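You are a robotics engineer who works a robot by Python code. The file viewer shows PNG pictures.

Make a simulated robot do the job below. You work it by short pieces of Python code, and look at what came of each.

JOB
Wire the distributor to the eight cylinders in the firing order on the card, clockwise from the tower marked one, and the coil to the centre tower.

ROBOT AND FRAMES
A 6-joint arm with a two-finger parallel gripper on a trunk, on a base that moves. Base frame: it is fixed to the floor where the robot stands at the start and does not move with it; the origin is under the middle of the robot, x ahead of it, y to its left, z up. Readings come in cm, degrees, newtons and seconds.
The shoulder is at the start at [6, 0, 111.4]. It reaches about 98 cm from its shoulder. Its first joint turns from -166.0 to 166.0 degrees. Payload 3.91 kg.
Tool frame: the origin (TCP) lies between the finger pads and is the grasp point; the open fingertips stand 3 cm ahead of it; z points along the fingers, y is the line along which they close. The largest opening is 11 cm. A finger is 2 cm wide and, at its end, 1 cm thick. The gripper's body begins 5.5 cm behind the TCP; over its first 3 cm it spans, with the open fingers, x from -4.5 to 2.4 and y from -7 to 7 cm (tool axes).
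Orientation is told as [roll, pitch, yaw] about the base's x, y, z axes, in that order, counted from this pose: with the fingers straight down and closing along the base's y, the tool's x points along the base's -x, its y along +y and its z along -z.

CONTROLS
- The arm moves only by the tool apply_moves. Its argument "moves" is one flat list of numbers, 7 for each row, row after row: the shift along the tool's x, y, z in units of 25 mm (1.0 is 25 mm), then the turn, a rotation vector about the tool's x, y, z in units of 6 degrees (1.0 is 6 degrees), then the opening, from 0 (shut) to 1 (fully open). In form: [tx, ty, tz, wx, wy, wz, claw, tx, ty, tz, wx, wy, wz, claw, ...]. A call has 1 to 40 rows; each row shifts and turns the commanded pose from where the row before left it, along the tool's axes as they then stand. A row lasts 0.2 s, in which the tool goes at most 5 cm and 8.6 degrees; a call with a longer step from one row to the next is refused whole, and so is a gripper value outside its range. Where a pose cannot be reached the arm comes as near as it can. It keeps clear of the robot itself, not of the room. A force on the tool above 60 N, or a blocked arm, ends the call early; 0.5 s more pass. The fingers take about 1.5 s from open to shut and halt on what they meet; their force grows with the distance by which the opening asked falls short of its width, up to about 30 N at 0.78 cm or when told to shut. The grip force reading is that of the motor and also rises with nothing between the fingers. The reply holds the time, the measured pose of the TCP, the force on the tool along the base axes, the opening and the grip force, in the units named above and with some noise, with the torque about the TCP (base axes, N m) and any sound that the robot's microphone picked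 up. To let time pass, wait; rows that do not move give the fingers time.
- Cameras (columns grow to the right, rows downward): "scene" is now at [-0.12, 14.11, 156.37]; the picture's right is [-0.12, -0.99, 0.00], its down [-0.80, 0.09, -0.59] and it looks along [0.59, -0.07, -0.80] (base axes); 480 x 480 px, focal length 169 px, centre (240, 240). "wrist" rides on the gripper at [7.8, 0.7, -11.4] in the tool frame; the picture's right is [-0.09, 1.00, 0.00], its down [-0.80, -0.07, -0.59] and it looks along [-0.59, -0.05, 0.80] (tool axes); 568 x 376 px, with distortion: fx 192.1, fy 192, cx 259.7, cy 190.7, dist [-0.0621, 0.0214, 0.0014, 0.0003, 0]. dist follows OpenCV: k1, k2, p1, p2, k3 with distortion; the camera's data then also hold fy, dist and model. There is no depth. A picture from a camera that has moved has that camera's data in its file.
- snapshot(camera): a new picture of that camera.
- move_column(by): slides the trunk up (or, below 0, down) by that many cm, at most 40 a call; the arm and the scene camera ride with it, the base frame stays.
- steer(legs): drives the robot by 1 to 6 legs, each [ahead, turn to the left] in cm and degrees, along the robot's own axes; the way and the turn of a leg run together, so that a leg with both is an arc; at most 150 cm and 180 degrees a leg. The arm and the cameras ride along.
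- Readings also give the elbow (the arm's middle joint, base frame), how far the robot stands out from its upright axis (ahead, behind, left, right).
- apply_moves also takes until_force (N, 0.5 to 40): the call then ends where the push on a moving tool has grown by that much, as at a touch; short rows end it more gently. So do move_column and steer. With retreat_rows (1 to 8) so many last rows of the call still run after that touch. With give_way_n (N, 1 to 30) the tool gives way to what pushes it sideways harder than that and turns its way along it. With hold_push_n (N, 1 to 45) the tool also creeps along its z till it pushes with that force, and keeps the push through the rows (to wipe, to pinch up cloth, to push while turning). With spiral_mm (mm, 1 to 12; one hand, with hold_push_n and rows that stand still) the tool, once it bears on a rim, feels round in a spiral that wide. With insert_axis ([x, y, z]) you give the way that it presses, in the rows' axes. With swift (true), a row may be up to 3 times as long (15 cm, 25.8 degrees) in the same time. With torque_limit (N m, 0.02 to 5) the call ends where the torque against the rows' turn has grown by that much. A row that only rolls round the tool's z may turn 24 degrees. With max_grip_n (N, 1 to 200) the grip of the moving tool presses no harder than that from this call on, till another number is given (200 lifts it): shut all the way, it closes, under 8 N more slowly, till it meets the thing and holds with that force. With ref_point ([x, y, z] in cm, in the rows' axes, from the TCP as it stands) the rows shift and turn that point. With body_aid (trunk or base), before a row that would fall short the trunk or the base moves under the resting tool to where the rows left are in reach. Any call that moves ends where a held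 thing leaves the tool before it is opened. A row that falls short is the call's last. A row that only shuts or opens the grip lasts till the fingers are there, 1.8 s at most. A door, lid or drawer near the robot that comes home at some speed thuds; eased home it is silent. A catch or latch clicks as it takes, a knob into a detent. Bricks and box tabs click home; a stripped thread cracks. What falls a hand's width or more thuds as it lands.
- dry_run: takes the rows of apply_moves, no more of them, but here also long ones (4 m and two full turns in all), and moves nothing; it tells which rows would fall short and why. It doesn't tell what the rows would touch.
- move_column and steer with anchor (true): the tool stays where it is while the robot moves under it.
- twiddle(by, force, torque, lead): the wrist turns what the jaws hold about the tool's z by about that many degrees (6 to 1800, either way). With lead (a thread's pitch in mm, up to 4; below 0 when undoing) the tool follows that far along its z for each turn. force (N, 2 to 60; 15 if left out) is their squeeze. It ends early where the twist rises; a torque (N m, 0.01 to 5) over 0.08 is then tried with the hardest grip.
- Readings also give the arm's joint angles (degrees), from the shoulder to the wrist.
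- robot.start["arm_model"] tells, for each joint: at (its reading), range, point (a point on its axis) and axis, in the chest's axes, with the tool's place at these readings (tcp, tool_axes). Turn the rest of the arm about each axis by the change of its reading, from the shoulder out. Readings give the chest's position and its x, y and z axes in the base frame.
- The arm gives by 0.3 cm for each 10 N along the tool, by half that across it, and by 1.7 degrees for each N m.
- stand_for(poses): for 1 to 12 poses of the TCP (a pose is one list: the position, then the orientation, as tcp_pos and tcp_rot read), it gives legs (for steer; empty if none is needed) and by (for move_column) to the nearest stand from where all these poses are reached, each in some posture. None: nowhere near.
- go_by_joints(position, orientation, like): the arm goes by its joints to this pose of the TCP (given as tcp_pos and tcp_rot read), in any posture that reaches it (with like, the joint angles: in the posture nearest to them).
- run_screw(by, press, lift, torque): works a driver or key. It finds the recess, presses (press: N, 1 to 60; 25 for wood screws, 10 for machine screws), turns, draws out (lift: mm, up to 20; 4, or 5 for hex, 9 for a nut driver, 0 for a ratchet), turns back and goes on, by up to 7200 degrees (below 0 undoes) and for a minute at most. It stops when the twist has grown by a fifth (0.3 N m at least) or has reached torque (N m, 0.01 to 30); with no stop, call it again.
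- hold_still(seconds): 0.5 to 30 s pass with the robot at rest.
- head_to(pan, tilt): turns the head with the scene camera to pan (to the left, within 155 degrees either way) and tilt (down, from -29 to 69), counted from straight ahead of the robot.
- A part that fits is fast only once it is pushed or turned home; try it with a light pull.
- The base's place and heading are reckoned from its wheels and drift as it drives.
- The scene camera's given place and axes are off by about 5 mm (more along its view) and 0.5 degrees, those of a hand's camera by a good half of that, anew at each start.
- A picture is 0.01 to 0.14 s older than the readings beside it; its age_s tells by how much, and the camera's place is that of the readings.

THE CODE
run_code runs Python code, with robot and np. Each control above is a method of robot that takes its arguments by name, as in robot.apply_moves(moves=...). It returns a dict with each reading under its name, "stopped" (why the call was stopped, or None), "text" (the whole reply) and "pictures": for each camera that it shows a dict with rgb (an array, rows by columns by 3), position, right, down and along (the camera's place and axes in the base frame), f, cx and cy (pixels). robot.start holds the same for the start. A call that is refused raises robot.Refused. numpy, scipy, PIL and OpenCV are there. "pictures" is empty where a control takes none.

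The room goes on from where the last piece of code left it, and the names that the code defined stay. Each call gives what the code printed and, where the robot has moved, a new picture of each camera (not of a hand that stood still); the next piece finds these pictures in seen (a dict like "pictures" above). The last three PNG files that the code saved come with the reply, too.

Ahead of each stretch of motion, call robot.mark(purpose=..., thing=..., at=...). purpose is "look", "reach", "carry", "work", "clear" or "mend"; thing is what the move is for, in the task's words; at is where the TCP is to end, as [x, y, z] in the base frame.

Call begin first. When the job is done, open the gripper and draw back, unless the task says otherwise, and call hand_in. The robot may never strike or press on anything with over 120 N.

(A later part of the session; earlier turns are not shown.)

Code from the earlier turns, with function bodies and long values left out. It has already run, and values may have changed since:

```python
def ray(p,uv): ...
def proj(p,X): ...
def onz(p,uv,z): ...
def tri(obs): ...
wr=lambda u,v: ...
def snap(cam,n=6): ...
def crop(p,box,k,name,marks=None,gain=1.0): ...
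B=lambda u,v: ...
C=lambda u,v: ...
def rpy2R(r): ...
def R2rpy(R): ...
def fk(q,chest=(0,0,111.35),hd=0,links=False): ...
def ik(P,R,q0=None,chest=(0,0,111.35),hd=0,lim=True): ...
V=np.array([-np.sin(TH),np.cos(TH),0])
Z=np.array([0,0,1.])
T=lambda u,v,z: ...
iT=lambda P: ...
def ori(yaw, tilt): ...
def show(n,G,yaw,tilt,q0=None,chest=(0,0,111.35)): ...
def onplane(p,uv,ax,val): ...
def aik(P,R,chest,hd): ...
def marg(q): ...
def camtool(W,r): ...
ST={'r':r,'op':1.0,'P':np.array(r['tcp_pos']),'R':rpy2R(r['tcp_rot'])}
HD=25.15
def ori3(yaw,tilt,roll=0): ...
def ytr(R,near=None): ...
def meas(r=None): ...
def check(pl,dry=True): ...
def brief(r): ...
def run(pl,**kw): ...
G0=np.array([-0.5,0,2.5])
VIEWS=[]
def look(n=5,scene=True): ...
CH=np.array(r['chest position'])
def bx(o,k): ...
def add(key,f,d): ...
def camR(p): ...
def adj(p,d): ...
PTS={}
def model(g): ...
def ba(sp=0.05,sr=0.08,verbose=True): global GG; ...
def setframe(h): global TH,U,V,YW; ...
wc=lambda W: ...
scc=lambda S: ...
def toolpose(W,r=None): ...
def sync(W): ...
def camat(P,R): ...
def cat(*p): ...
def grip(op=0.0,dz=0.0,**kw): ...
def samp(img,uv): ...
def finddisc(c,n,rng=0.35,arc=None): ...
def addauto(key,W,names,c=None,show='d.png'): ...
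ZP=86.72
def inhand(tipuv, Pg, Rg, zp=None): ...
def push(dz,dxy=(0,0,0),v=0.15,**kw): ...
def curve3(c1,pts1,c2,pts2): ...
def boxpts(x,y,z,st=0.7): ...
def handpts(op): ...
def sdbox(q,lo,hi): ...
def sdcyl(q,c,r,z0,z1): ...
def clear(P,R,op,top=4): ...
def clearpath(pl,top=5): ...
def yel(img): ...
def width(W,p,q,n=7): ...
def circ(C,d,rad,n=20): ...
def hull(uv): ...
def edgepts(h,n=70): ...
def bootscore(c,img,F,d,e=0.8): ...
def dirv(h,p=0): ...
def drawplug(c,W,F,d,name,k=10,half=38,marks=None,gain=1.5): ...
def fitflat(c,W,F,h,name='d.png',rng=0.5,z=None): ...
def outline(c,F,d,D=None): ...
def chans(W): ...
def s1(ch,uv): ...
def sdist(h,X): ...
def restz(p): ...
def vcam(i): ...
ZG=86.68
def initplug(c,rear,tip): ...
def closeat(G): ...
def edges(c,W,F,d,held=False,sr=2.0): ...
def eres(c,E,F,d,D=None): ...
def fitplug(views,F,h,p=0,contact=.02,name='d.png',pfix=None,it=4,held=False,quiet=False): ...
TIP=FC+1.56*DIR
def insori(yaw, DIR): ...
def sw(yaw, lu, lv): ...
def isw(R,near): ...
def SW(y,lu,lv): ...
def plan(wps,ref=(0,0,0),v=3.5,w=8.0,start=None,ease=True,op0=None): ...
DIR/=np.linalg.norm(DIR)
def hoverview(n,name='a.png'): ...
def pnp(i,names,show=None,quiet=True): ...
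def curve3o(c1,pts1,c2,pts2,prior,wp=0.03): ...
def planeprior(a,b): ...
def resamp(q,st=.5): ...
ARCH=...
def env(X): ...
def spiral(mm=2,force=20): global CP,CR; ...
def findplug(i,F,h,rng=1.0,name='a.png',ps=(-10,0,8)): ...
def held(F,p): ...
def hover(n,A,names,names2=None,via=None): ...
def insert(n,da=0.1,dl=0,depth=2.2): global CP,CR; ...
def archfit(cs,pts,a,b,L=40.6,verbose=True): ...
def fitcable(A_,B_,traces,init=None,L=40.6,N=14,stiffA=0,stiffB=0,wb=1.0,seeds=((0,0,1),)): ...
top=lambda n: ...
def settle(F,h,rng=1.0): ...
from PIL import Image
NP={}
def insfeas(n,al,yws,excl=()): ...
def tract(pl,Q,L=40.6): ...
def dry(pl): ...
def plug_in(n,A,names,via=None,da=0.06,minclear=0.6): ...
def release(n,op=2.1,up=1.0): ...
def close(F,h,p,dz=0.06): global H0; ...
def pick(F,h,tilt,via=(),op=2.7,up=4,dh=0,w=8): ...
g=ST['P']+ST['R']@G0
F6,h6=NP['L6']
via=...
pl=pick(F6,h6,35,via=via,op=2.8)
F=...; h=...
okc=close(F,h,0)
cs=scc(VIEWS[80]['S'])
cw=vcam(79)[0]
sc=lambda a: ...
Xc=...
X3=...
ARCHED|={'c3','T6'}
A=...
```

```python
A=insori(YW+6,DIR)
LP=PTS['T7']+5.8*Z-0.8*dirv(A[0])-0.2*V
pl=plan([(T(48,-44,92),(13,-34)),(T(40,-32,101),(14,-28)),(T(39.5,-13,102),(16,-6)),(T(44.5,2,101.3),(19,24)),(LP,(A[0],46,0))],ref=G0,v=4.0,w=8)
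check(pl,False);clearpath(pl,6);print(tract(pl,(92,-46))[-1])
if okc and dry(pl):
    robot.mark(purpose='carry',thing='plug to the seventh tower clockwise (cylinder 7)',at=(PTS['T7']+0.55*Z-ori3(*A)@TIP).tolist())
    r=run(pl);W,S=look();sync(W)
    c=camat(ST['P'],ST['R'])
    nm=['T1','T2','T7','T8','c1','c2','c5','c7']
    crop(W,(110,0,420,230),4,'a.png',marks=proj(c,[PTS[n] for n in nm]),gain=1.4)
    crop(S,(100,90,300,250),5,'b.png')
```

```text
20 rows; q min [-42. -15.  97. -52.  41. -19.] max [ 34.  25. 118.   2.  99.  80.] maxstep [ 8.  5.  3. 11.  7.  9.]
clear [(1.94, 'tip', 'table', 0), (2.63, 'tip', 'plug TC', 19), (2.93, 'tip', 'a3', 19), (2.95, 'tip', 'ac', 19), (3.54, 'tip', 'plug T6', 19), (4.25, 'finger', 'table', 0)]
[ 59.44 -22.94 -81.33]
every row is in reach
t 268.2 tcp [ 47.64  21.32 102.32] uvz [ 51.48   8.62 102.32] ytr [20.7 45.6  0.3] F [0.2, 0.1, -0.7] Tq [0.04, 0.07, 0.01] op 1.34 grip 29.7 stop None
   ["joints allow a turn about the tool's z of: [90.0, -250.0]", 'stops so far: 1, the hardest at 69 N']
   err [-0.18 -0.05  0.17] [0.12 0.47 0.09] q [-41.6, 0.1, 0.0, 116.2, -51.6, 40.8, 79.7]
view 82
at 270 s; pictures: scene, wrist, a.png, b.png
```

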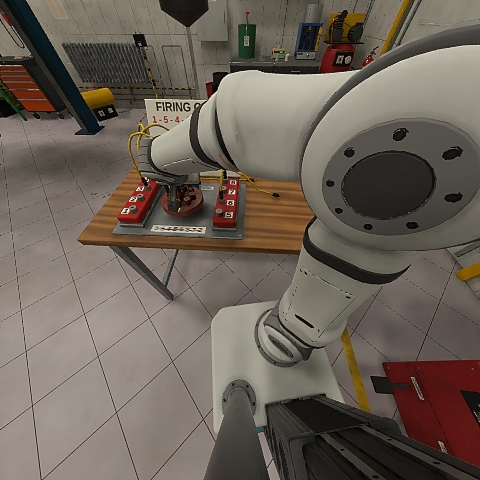

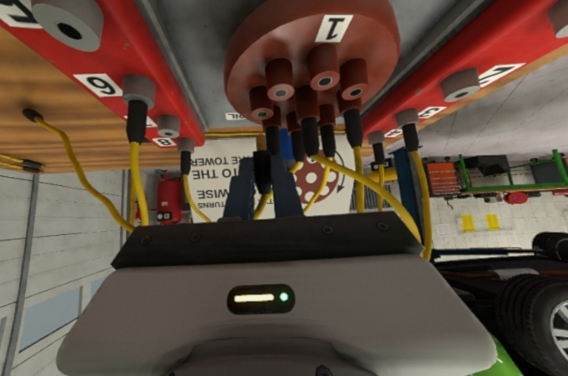

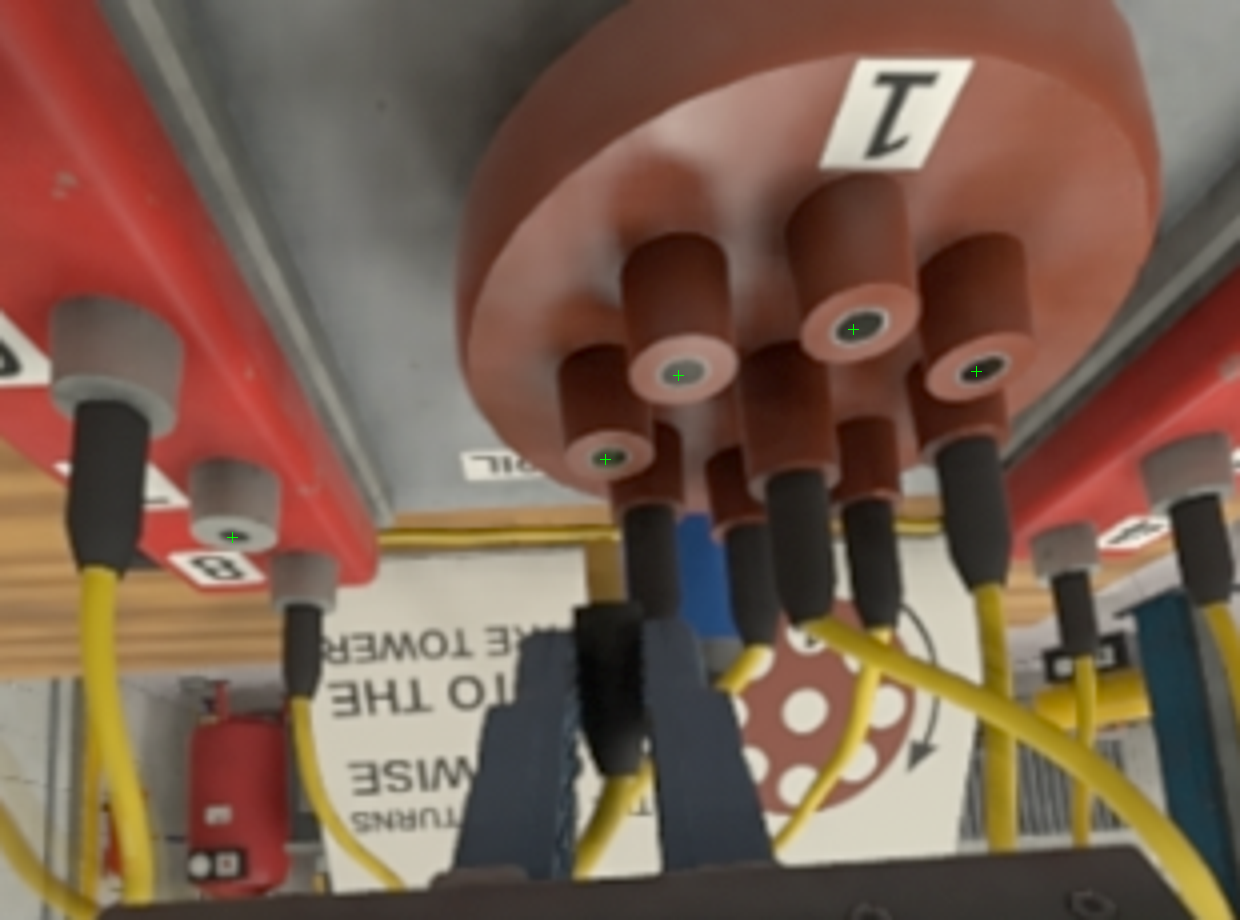

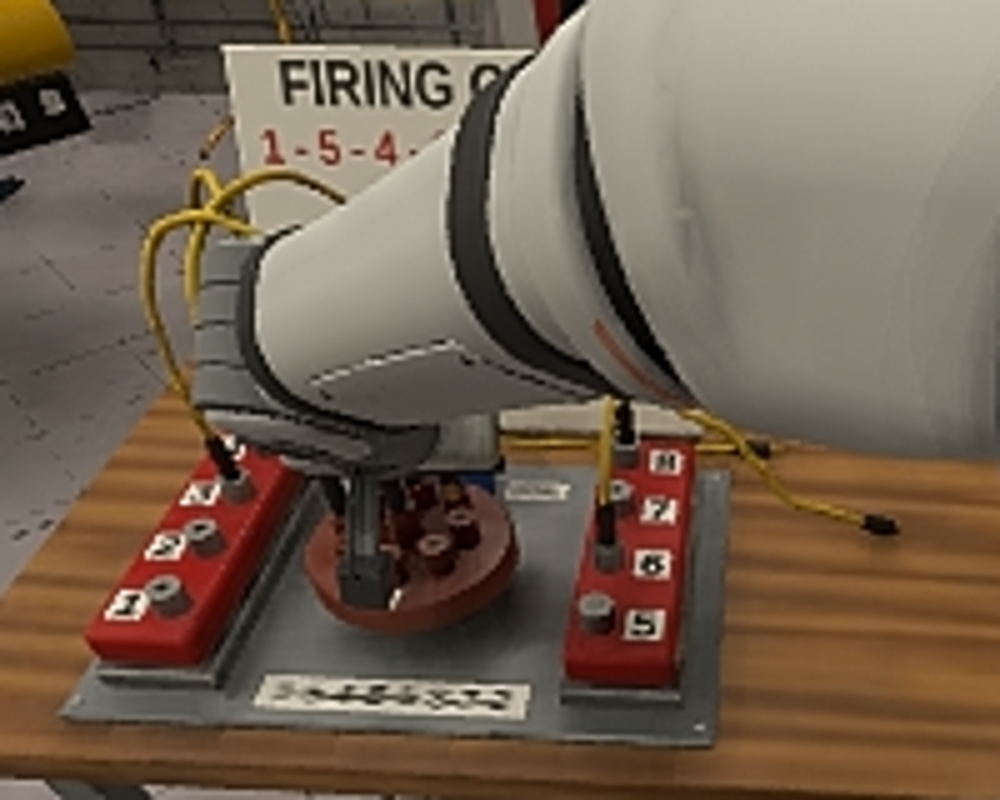

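```python
ok=plug_in('T7',A,['T1','T2','T7','T8','c2','c5','c7'],da=0.19)
```

```text
pnp shift uvz [ 0.1  -0.08 -0.01] [-0.1   0.02  0.02] {'T1': 0.3, 'T2': 0.2, 'T7': 0.0, 'T8': 0.1, 'c2': 0.4, 'c5': 0.2, 'c7': 0.1}
4 rows; q min [-43.   1. 117. -75.  39.  84.] max [-42.   2. 122. -56.  40. 103.] maxstep [ 1.  1.  2. 10.  1. 10.]
clear [(1.92, 'tip', 'plug T6', 3), (2.03, 'tip', 'plug TC', 3), (2.15, 'tip', 'a3', 3), (2.41, 'tip', 'ac', 3), (2.55, 'tip', 'T7', 3)]
t 273.6 tcp [48.28 21.84 99.93] uvz [52.23  8.96 99.93] ytr [20.7 55.8  0. ] F [0.4, -0.5, -0.8] Tq [0.03, 0.02, 0.0] op 1.34 grip 30.1 stop None
   ["joints allow a turn about the tool's z of: [60.0, -270.0]", 'stops so far: 1, the hardest at 69 N']
   err [-0.15  0.04 -0.07] [ 0.17 -0.45  0.1 ] q [-43.5, 2.4, 0.0, 122.5, -76.8, 39.1, 105.1]
view 83
tip - socket [0.19 0.02 0.55]
read [0.17 0.08 0.51]
t 275.7 tcp [48.23 21.71 98.48] uvz [52.15  8.85 98.48] ytr [20.7 56.  -0.1] F [0.3, 0.4, 3.8] Tq [0.05, -0.1, -0.01] op 1.34 grip 29.7 stop None
   ["joints allow a turn about the tool's z of: [60.0, -280.0]", 'stops so far: 1, the hardest at 69 N']
   err [-0.2  -0.09  0.03] [ 0.19 -0.66  0.12] q [-43.7, 3.5, 0.0, 123.8, -80.0, 38.9, 109.1]
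tip [ 0.02 -0.01 -0.94]
t 277.4 tcp [48.21 21.89 97.63] uvz [52.17  9.03 97.63] ytr [20.7 57.3  0.2] F [-0.2, -0.7, 24.5] Tq [0.05, -0.47, -0.05] op 1.34 grip 30.3 stop None
   ["joints allow a turn about the tool's z of: [60.0, -280.0]", 'heard: snap', 'stops so far: 1, the hardest at 69 N']
   err [-0.22  0.09  0.88] [ 0.85 -1.8   0.05] q [-43.9, 4.5, 0.0, 125.0, -84.2, 39.1, 114.0]
tip [ 0.15  0.2  -1.74]
SNAP
view 84
tip - socket [ 0.19  0.15 -1.67]
at 277 s; pictures: scene, wrist, a.png, b.png, c.png
```

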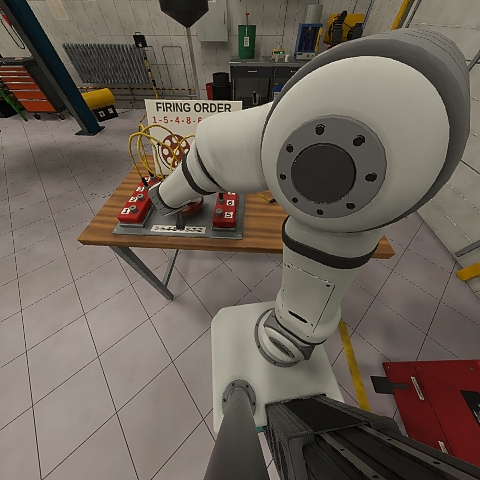

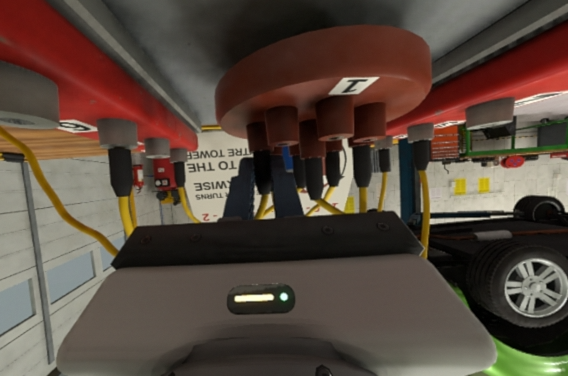

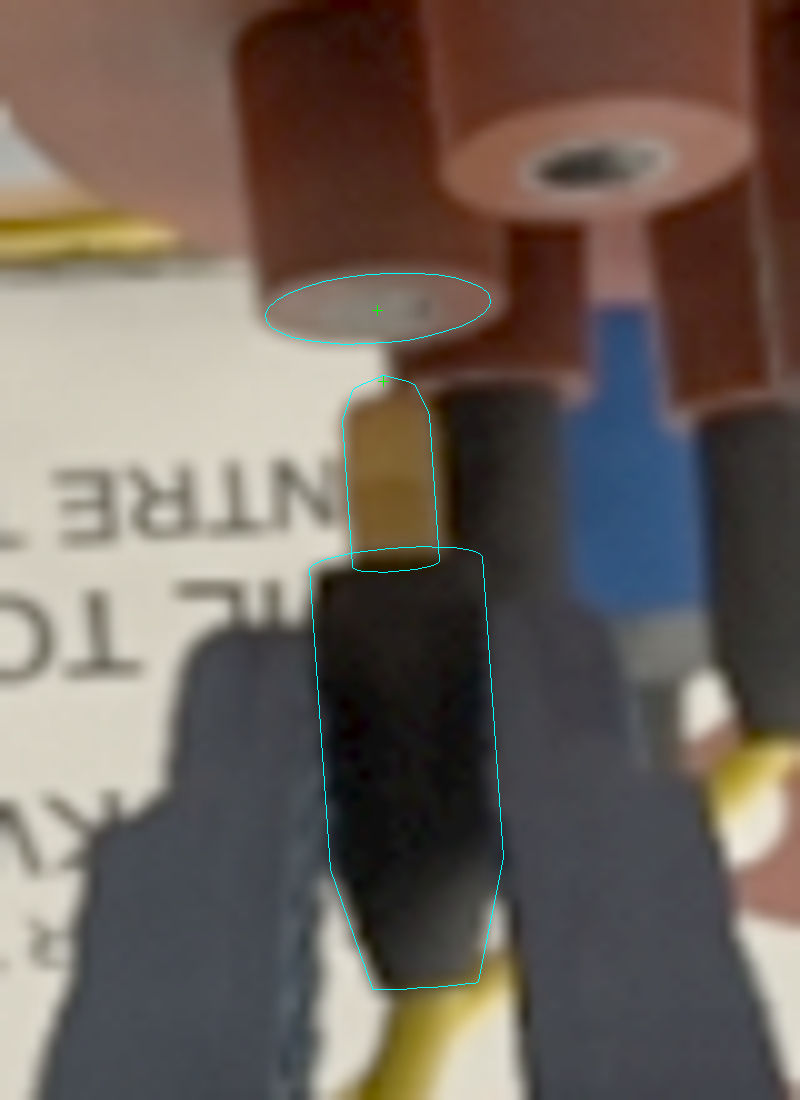

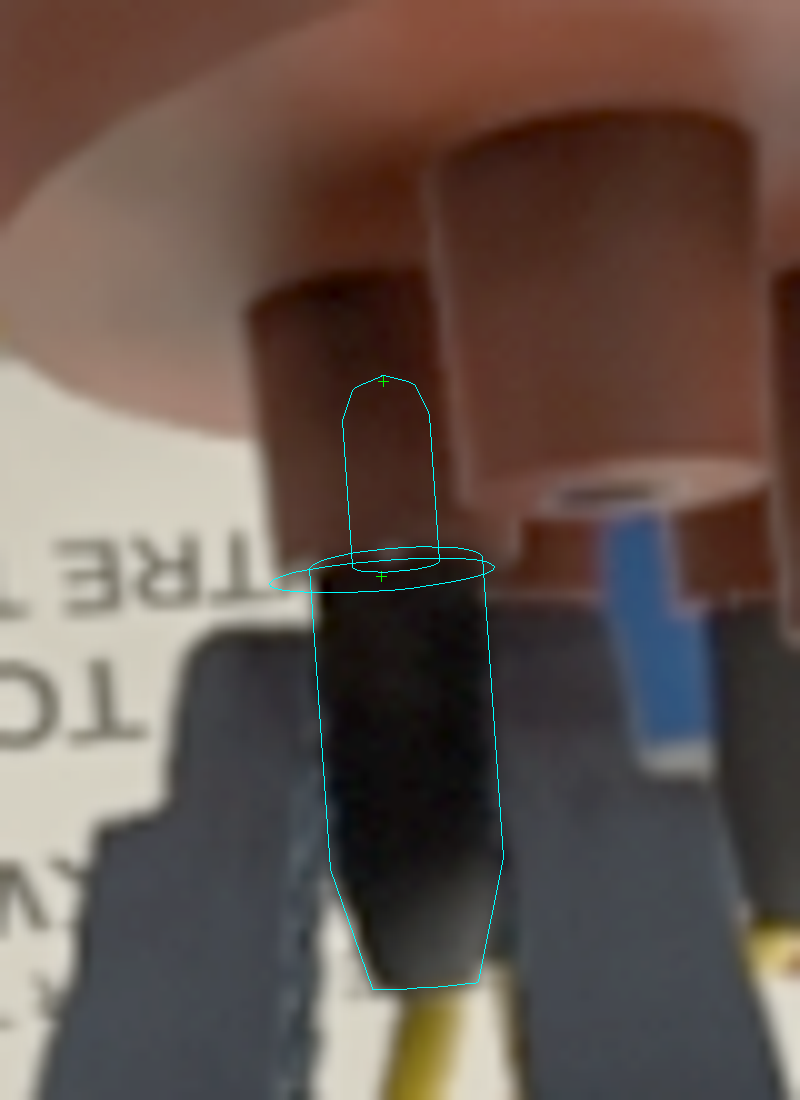

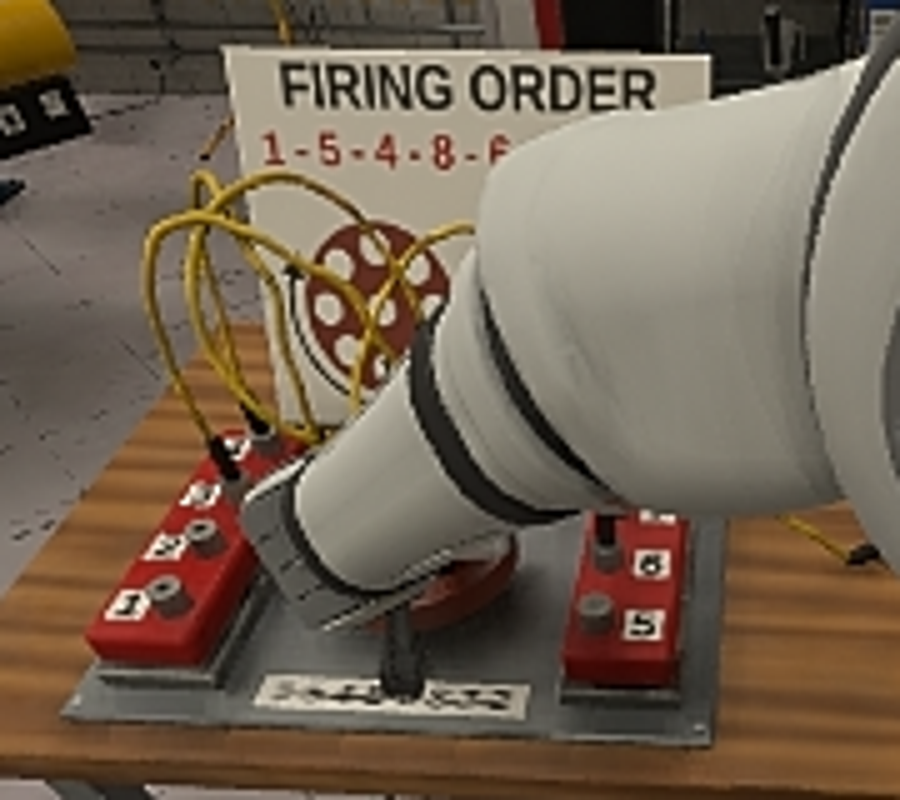

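```python
release('T7')
cs=scc(S);rear=onz(cs,(269.3,201.7),ZP);print(iT(rear))
h=YW-55;G=rear+1.5*dirv(h)
g=ST['P']+ST['R']@G0;zt=ST['R'][:,2]
pl=plan([(g-5*zt+[0,0,.3],(A[0],50),2.1),(T(44,2,105),(42,22),2.3),(T(45.5,-13,105),(88,2),2.7),(G+8.5*Z,(h+180,-7),2.7)],ref=G0,v=3.8,w=8)
check(pl,False);clearpath(pl,5)
if dry(pl):
    robot.mark(purpose='reach',thing='free plug of the lead from the seventh tower',at=(G+2.4*Z).tolist())
    r=run(pl);W,S=look();sync(W)
    Image.fromarray(W['rgb']).resize((1136,752),Image.LANCZOS).save('a.png')
    crop(S,(120,90,300,250),5,'b.png')
```

```text
t 278.3 tcp [48.3  21.69 97.56] uvz [52.21  8.81 97.56] ytr [20.6 55.7 -0.1] F [0.4, 0.0, 0.0] Tq [0.0, -0.01, 0.02] op 2.17 grip 0.0 stop None
   ["joints allow a turn about the tool's z of: [60.0, -280.0]", 'stops so far: 1, the hardest at 69 N']
   err [-0.13 -0.11 -0.19] [ 0.03 -0.4   0.04] q [-43.5, 4.1, 0.0, 124.5, -81.1, 38.4, 110.6]
[ 61.21 -20.69  86.72]
21 rows; q min [ -47.  -14.   99.  -75.   40. -118.] max [  6.  12. 124.   3.  81. 105.] maxstep [ 5.  4.  2. 17.  5. 18.]
clear [(0.64, 'tip', 'plug T7', 0), (1.22, 'tip', 'T8', 0), (1.29, 'tip', 'lead T7', 0), (1.79, 'tip', 'T7', 0), (1.95, 'tip', 'plug TC', 0)]
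every row is in reach
t 283.0 tcp [65.74 -5.44 97.82] uvz [ 62.25 -21.84  97.82] ytr [139.9  -7.    0.3] F [-0.1, 0.4, 0.7] Tq [0.0, 0.01, 0.0] op 2.72 grip 0.1 stop None
   ["joints allow a turn about the tool's z of: [290.0, -50.0]", 'stops so far: 1, the hardest at 69 N']
   err [0.   0.25 0.06] [-0.23  0.19  0.26] q [6.0, 12.0, 0.0, 99.1, -6.7, 65.6, -118.0]
view 85
at 283 s; pictures: scene, wrist, a.png, b.png
```

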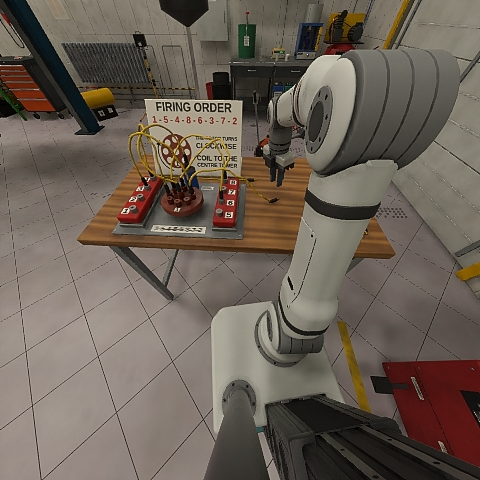

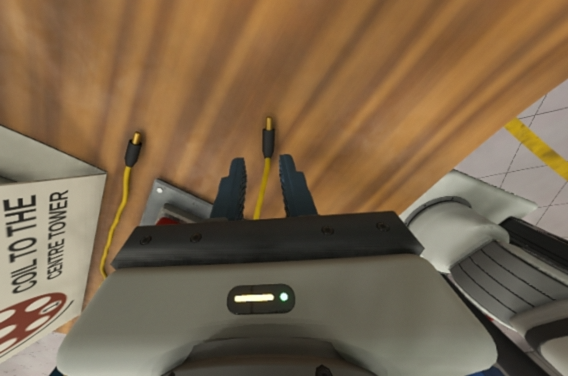

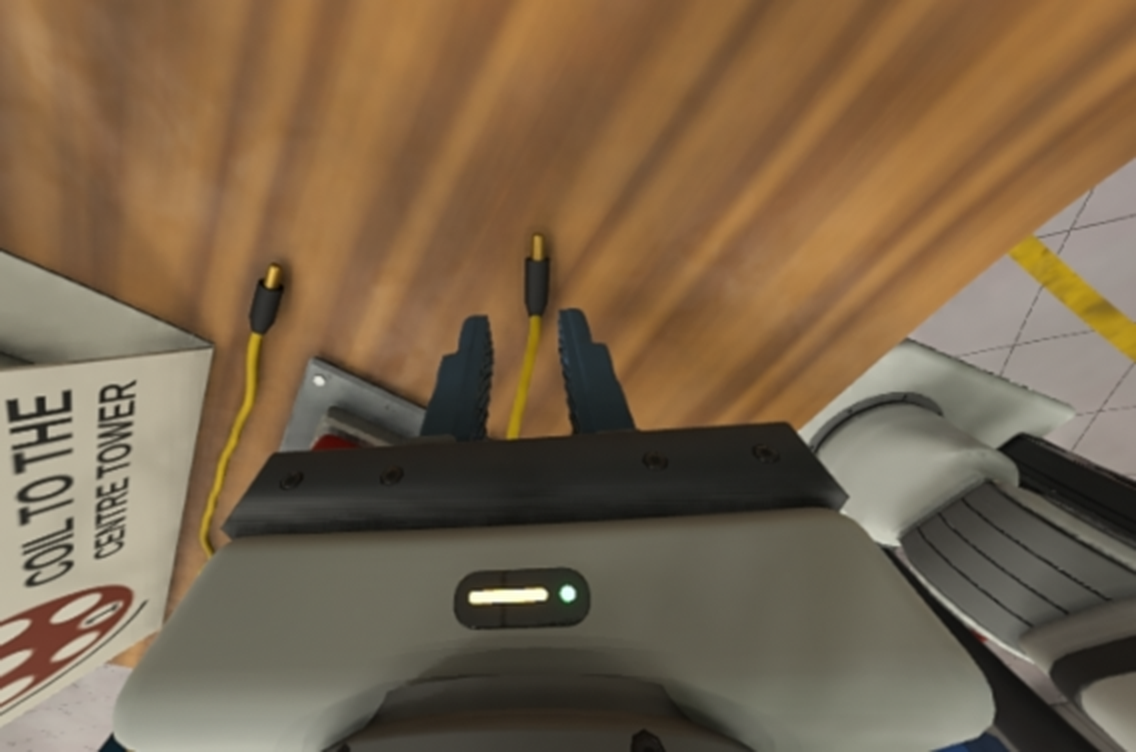

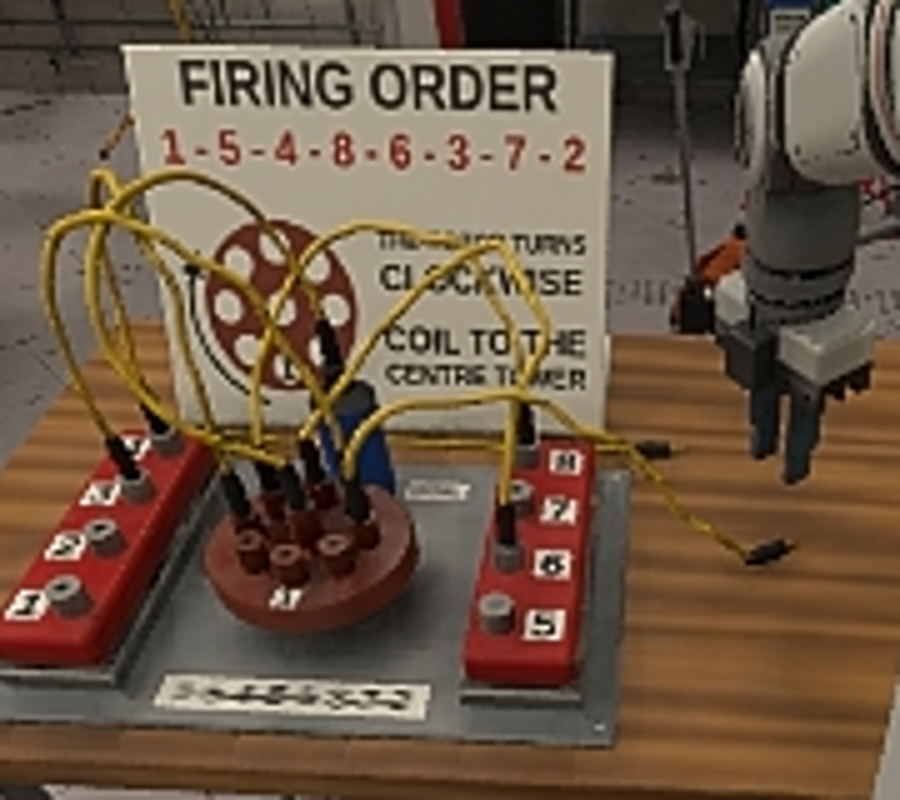

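```python
c,Wv=vcam(-1);F,h=initplug(c,(267.7,157),(269,117));F,h,p=findplug(-1,F,h,ps=(0,-10));print(iT(F),h-YW,p)
G=F-1.92*dirv(h);G[2]=ZG+.2;y=h+180
pl=plan([(G+[0,0,3.5],(y,-9),2.7),(G+[0,0,0.5],(y,-15),2.7),(G,(y,-33),2.7)],ref=G0,v=3.5,w=8)
check(pl,False);clearpath(pl)
robot.mark(purpose='reach',thing='free plug of the lead from the seventh tower',at=pl['ps'][-1][0].tolist())
r=run(pl)
if not r['stopped']: F,h,p=settle(F,h)
```

```text
plug front [ 62.44 -23.66  86.72] heading from u -60.1 pitch 1.3 above rest 0.00 rms 0.262 [103]
plug front [ 62.45 -23.66  86.97] heading from u -59.8 pitch -5.4 above rest 0.01 rms 0.226 [99]
[ 62.45 -23.66  86.97] -59.823748410050584 -5.399683263332605
7 rows; q min [  -5.   12.  101.  -44.   49. -115.] max [  6.  14. 116.  -7.  63. -75.] maxstep [ 3.  1.  4. 10.  6. 10.]
clear [(0.27, 'tip', 'table', 6), (2.37, 'wrist', 'a6', 6), (2.62, 'finger', 'table', 6), (3.88, 'body', 'bankR', 6), (4.65, 'body', 'plate', 6)]
t 284.7 tcp [64.51 -5.18 89.23] uvz [ 61.12 -21.27  89.23] ytr [134.8 -33.   -0.1] F [-0.2, -0.7, 0.1] Tq [0.01, 0.04, 0.01] op 2.72 grip 0.0 stop None
   ["joints allow a turn about the tool's z of: [240.0, -90.0]", 'stops so far: 1, the hardest at 69 N']
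   err [ 0.13 -0.05 -0.02] [ 0.06 -0.06 -0.02] q [-5.1, 14.1, 0.0, 116.3, -43.8, 49.6, -75.1]
view 86
plug front [ 62.26 -23.73  86.71] heading from u -60.1 pitch 2.7 above rest -0.00 rms 0.217 [106]
G0 [ 61.64 -22.08  86.78] wanted [ 61.3  -22.07  86.71]
at 285 s; pictures: scene, wrist, a.png
```

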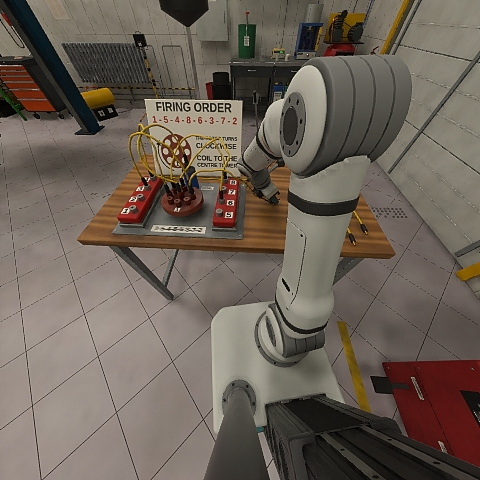

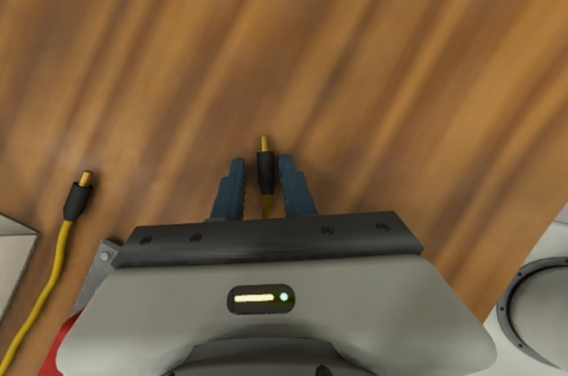

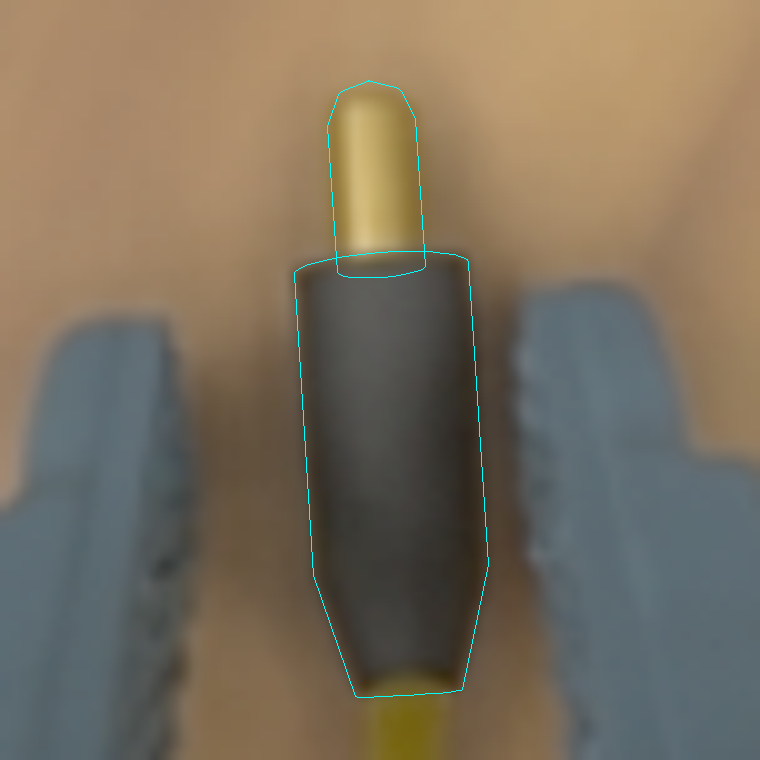

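```python
okc=close(F,h,0);print(okc)
A=insori(YW+90,DIR)
LP=PTS['c7']+6.3*Z-0.9*dirv(A[0])
pl=plan([(T(61.2,-21.6,92),(131,-22)),(T(60.6,-18.5,101),(118,18)),(T(60,-10,102),(107,41)),(LP,(A[0],46,0))],ref=G0,v=3.6,w=8)
check(pl,False);clearpath(pl,6)
if okc and dry(pl):
    robot.mark(purpose='carry',thing='plug of the seventh tower lead to cylinder 7',at=(PTS['c7']+0.55*Z-ori3(*A)@TIP).tolist())
    r=run(pl);W,S=look();sync(W)
    c=camat(ST['P'],ST['R'])
    nm=['T1','T2','T8','c1','c2','c5','c7']
    crop(W,(130,0,470,260),4,'b.png',marks=proj(c,[PTS[n] for n in nm]),gain=1.4)
    crop(S,(120,90,300,250),5,'c.png')
```

```text
t 285.6 tcp [64.18 -5.47 89.05] uvz [ 60.73 -21.47  89.05] ytr [134.7 -32.9  -0.2] F [-0.1, -0.1, -0.2] Tq [0.01, 0.01, 0.0] op 1.36 grip 29.5 stop None
   ["joints allow a turn about the tool's z of: [240.0, -90.0]", 'stops so far: 1, the hardest at 69 N']
   err [-0.04 -0.24 -0.06] [ 0.12 -0.01 -0.02] q [-5.2, 13.6, 0.0, 117.0, -43.9, 49.4, -75.0]
view 87
held shift [0.02 0.03] FC [1.08 0.03 3.47] DIR [0.84 0.   0.54] alpha 57.1 face beyond finger corner 0.38 axis over low corner 0.65
True
14 rows; q min [  -4.   11.   91.  -38.   52. -109.] max [ 15.  13. 114.  50.  82. -81.] maxstep [ 3.  2.  6. 11.  6. 10.]
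clear [(1.79, 'tip', 'table', 0), (2.29, 'body', 'a6', 13), (3.39, 'finger', 'a6', 13), (3.79, 'tip', 'a6', 13), (3.85, 'wrist', 'a6', 0), (4.21, 'finger', 'table', 0)]
every row is in reach
t 288.8 tcp [ 58.84  10.38 101.71] uvz [ 59.56  -4.79 101.71] ytr [104.5  46.    0. ] F [1.3, -0.4, -0.6] Tq [-0.01, 0.01, 0.02] op 1.35 grip 30.0 stop None
   ["joints allow a turn about the tool's z of: [270.0, -60.0]", 'stops so far: 1, the hardest at 69 N']
   err [-0.2  -0.03  0.04] [ 0.   0.  -0.1] q [5.5, 11.1, 0.0, 103.8, 49.9, 69.3, -105.2]
view 88
at 289 s; pictures: scene, wrist, a.png, b.png, c.png
```

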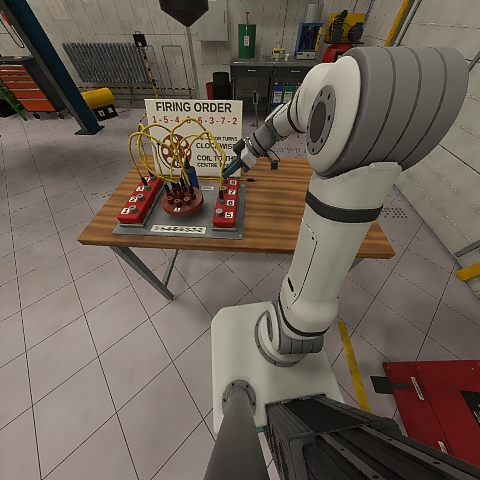

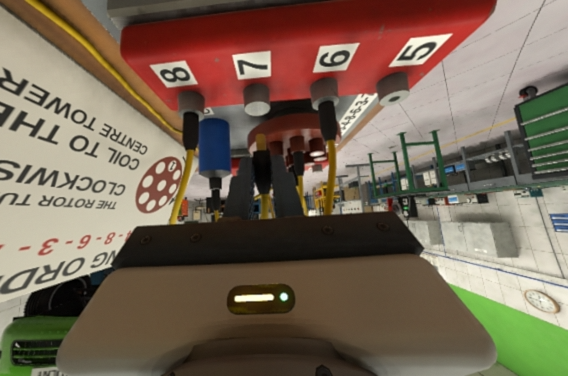

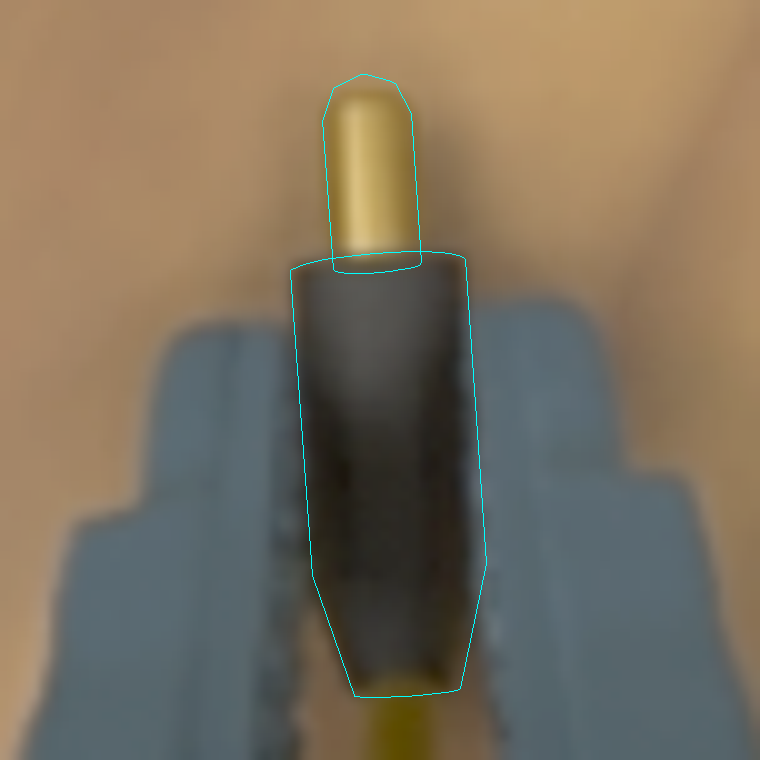

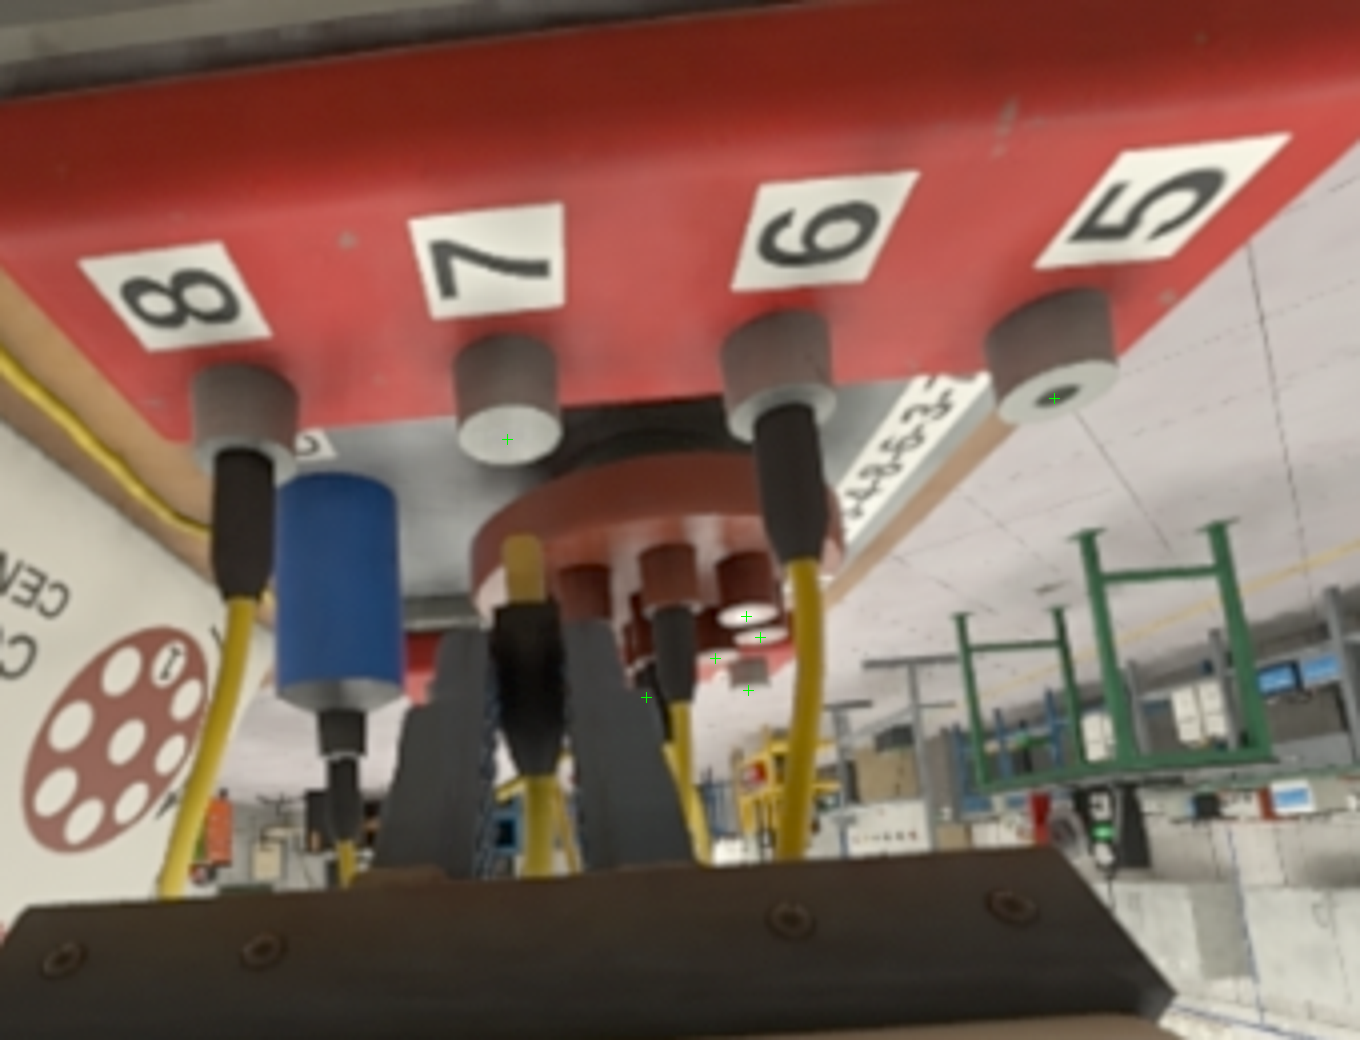

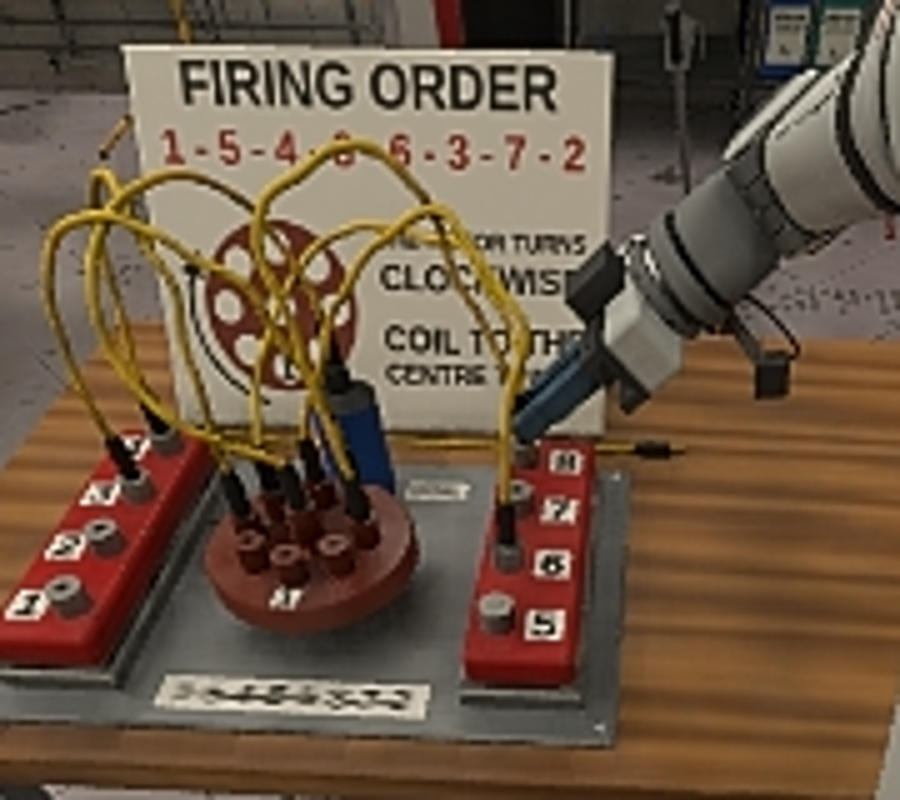

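```python
ok=plug_in('c7',A,['c5','T8'],da=0.08)
```

```text
pnp shift uvz [0.04 0.02 0.02] [-0.01  0.   -0.04] {'c5': 0.0, 'T8': 3.1}
4 rows; q min [   6.   12.  105.   53.   69. -118.] max [   8.   15.  109.   63.   70. -107.] maxstep [1. 1. 2. 5. 0. 5.]
clear [(2.21, 'body', 'a6', 0), (2.49, 'tip', 'c7', 3), (3.36, 'finger', 'a6', 0), (3.78, 'tip', 'a6', 0), (4.02, 'tip', 'plug c6', 1)]
t 289.9 tcp [59.   11.15 98.96] uvz [59.91 -4.08 98.96] ytr [104.8  57.1   0.1] F [0.2, -0.5, 0.1] Tq [-0.03, 0.0, 0.02] op 1.35 grip 29.8 stop None
   ["joints allow a turn about the tool's z of: [290.0, -50.0]", 'stops so far: 1, the hardest at 69 N']
   err [ 0.15 -0.03  0.06] [0.01 0.06 0.18] q [7.8, 15.0, 0.0, 108.4, 62.6, 70.9, -117.8]
view 89
tip - socket [0.   0.08 0.55]
read [ 0.19 -0.    0.66]
t 291.6 tcp [58.9  11.08 97.66] uvz [59.79 -4.12 97.66] ytr [105.   57.5   0.3] F [-2.9, -0.8, 5.8] Tq [0.13, 0.21, 0.12] op 1.35 grip 29.6 stop None
   ["joints allow a turn about the tool's z of: [290.0, -50.0]", 'stops so far: 1, the hardest at 69 N']
   err [ 0.05 -0.1   0.31] [0.33 0.42 0.4 ] q [7.9, 16.1, 0.0, 109.4, 63.5, 70.4, -119.8]
tip [-0.02 -0.   -0.67]
t 293.3 tcp [58.82 11.18 96.66] uvz [59.74 -4.01 96.66] ytr [105.   58.   -0.1] F [-3.8, -1.5, 21.9] Tq [0.36, 0.24, 0.09] op 1.35 grip 30.3 stop None
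   ["joints allow a turn about the tool's z of: [290.0, -50.0]", 'heard: snap', 'stops so far: 1, the hardest at 69 N']
   err [-0.03 -0.    1.01] [0.92 0.13 0.43] q [7.9, 17.0, 0.0, 110.3, 64.6, 69.8, -122.0]
tip [-0.04  0.15 -1.65]
SNAP
view 90
tip - socket [-0.04  0.2  -1.57]
at 293 s; pictures: scene, wrist, a.png, b.png, c.png
```

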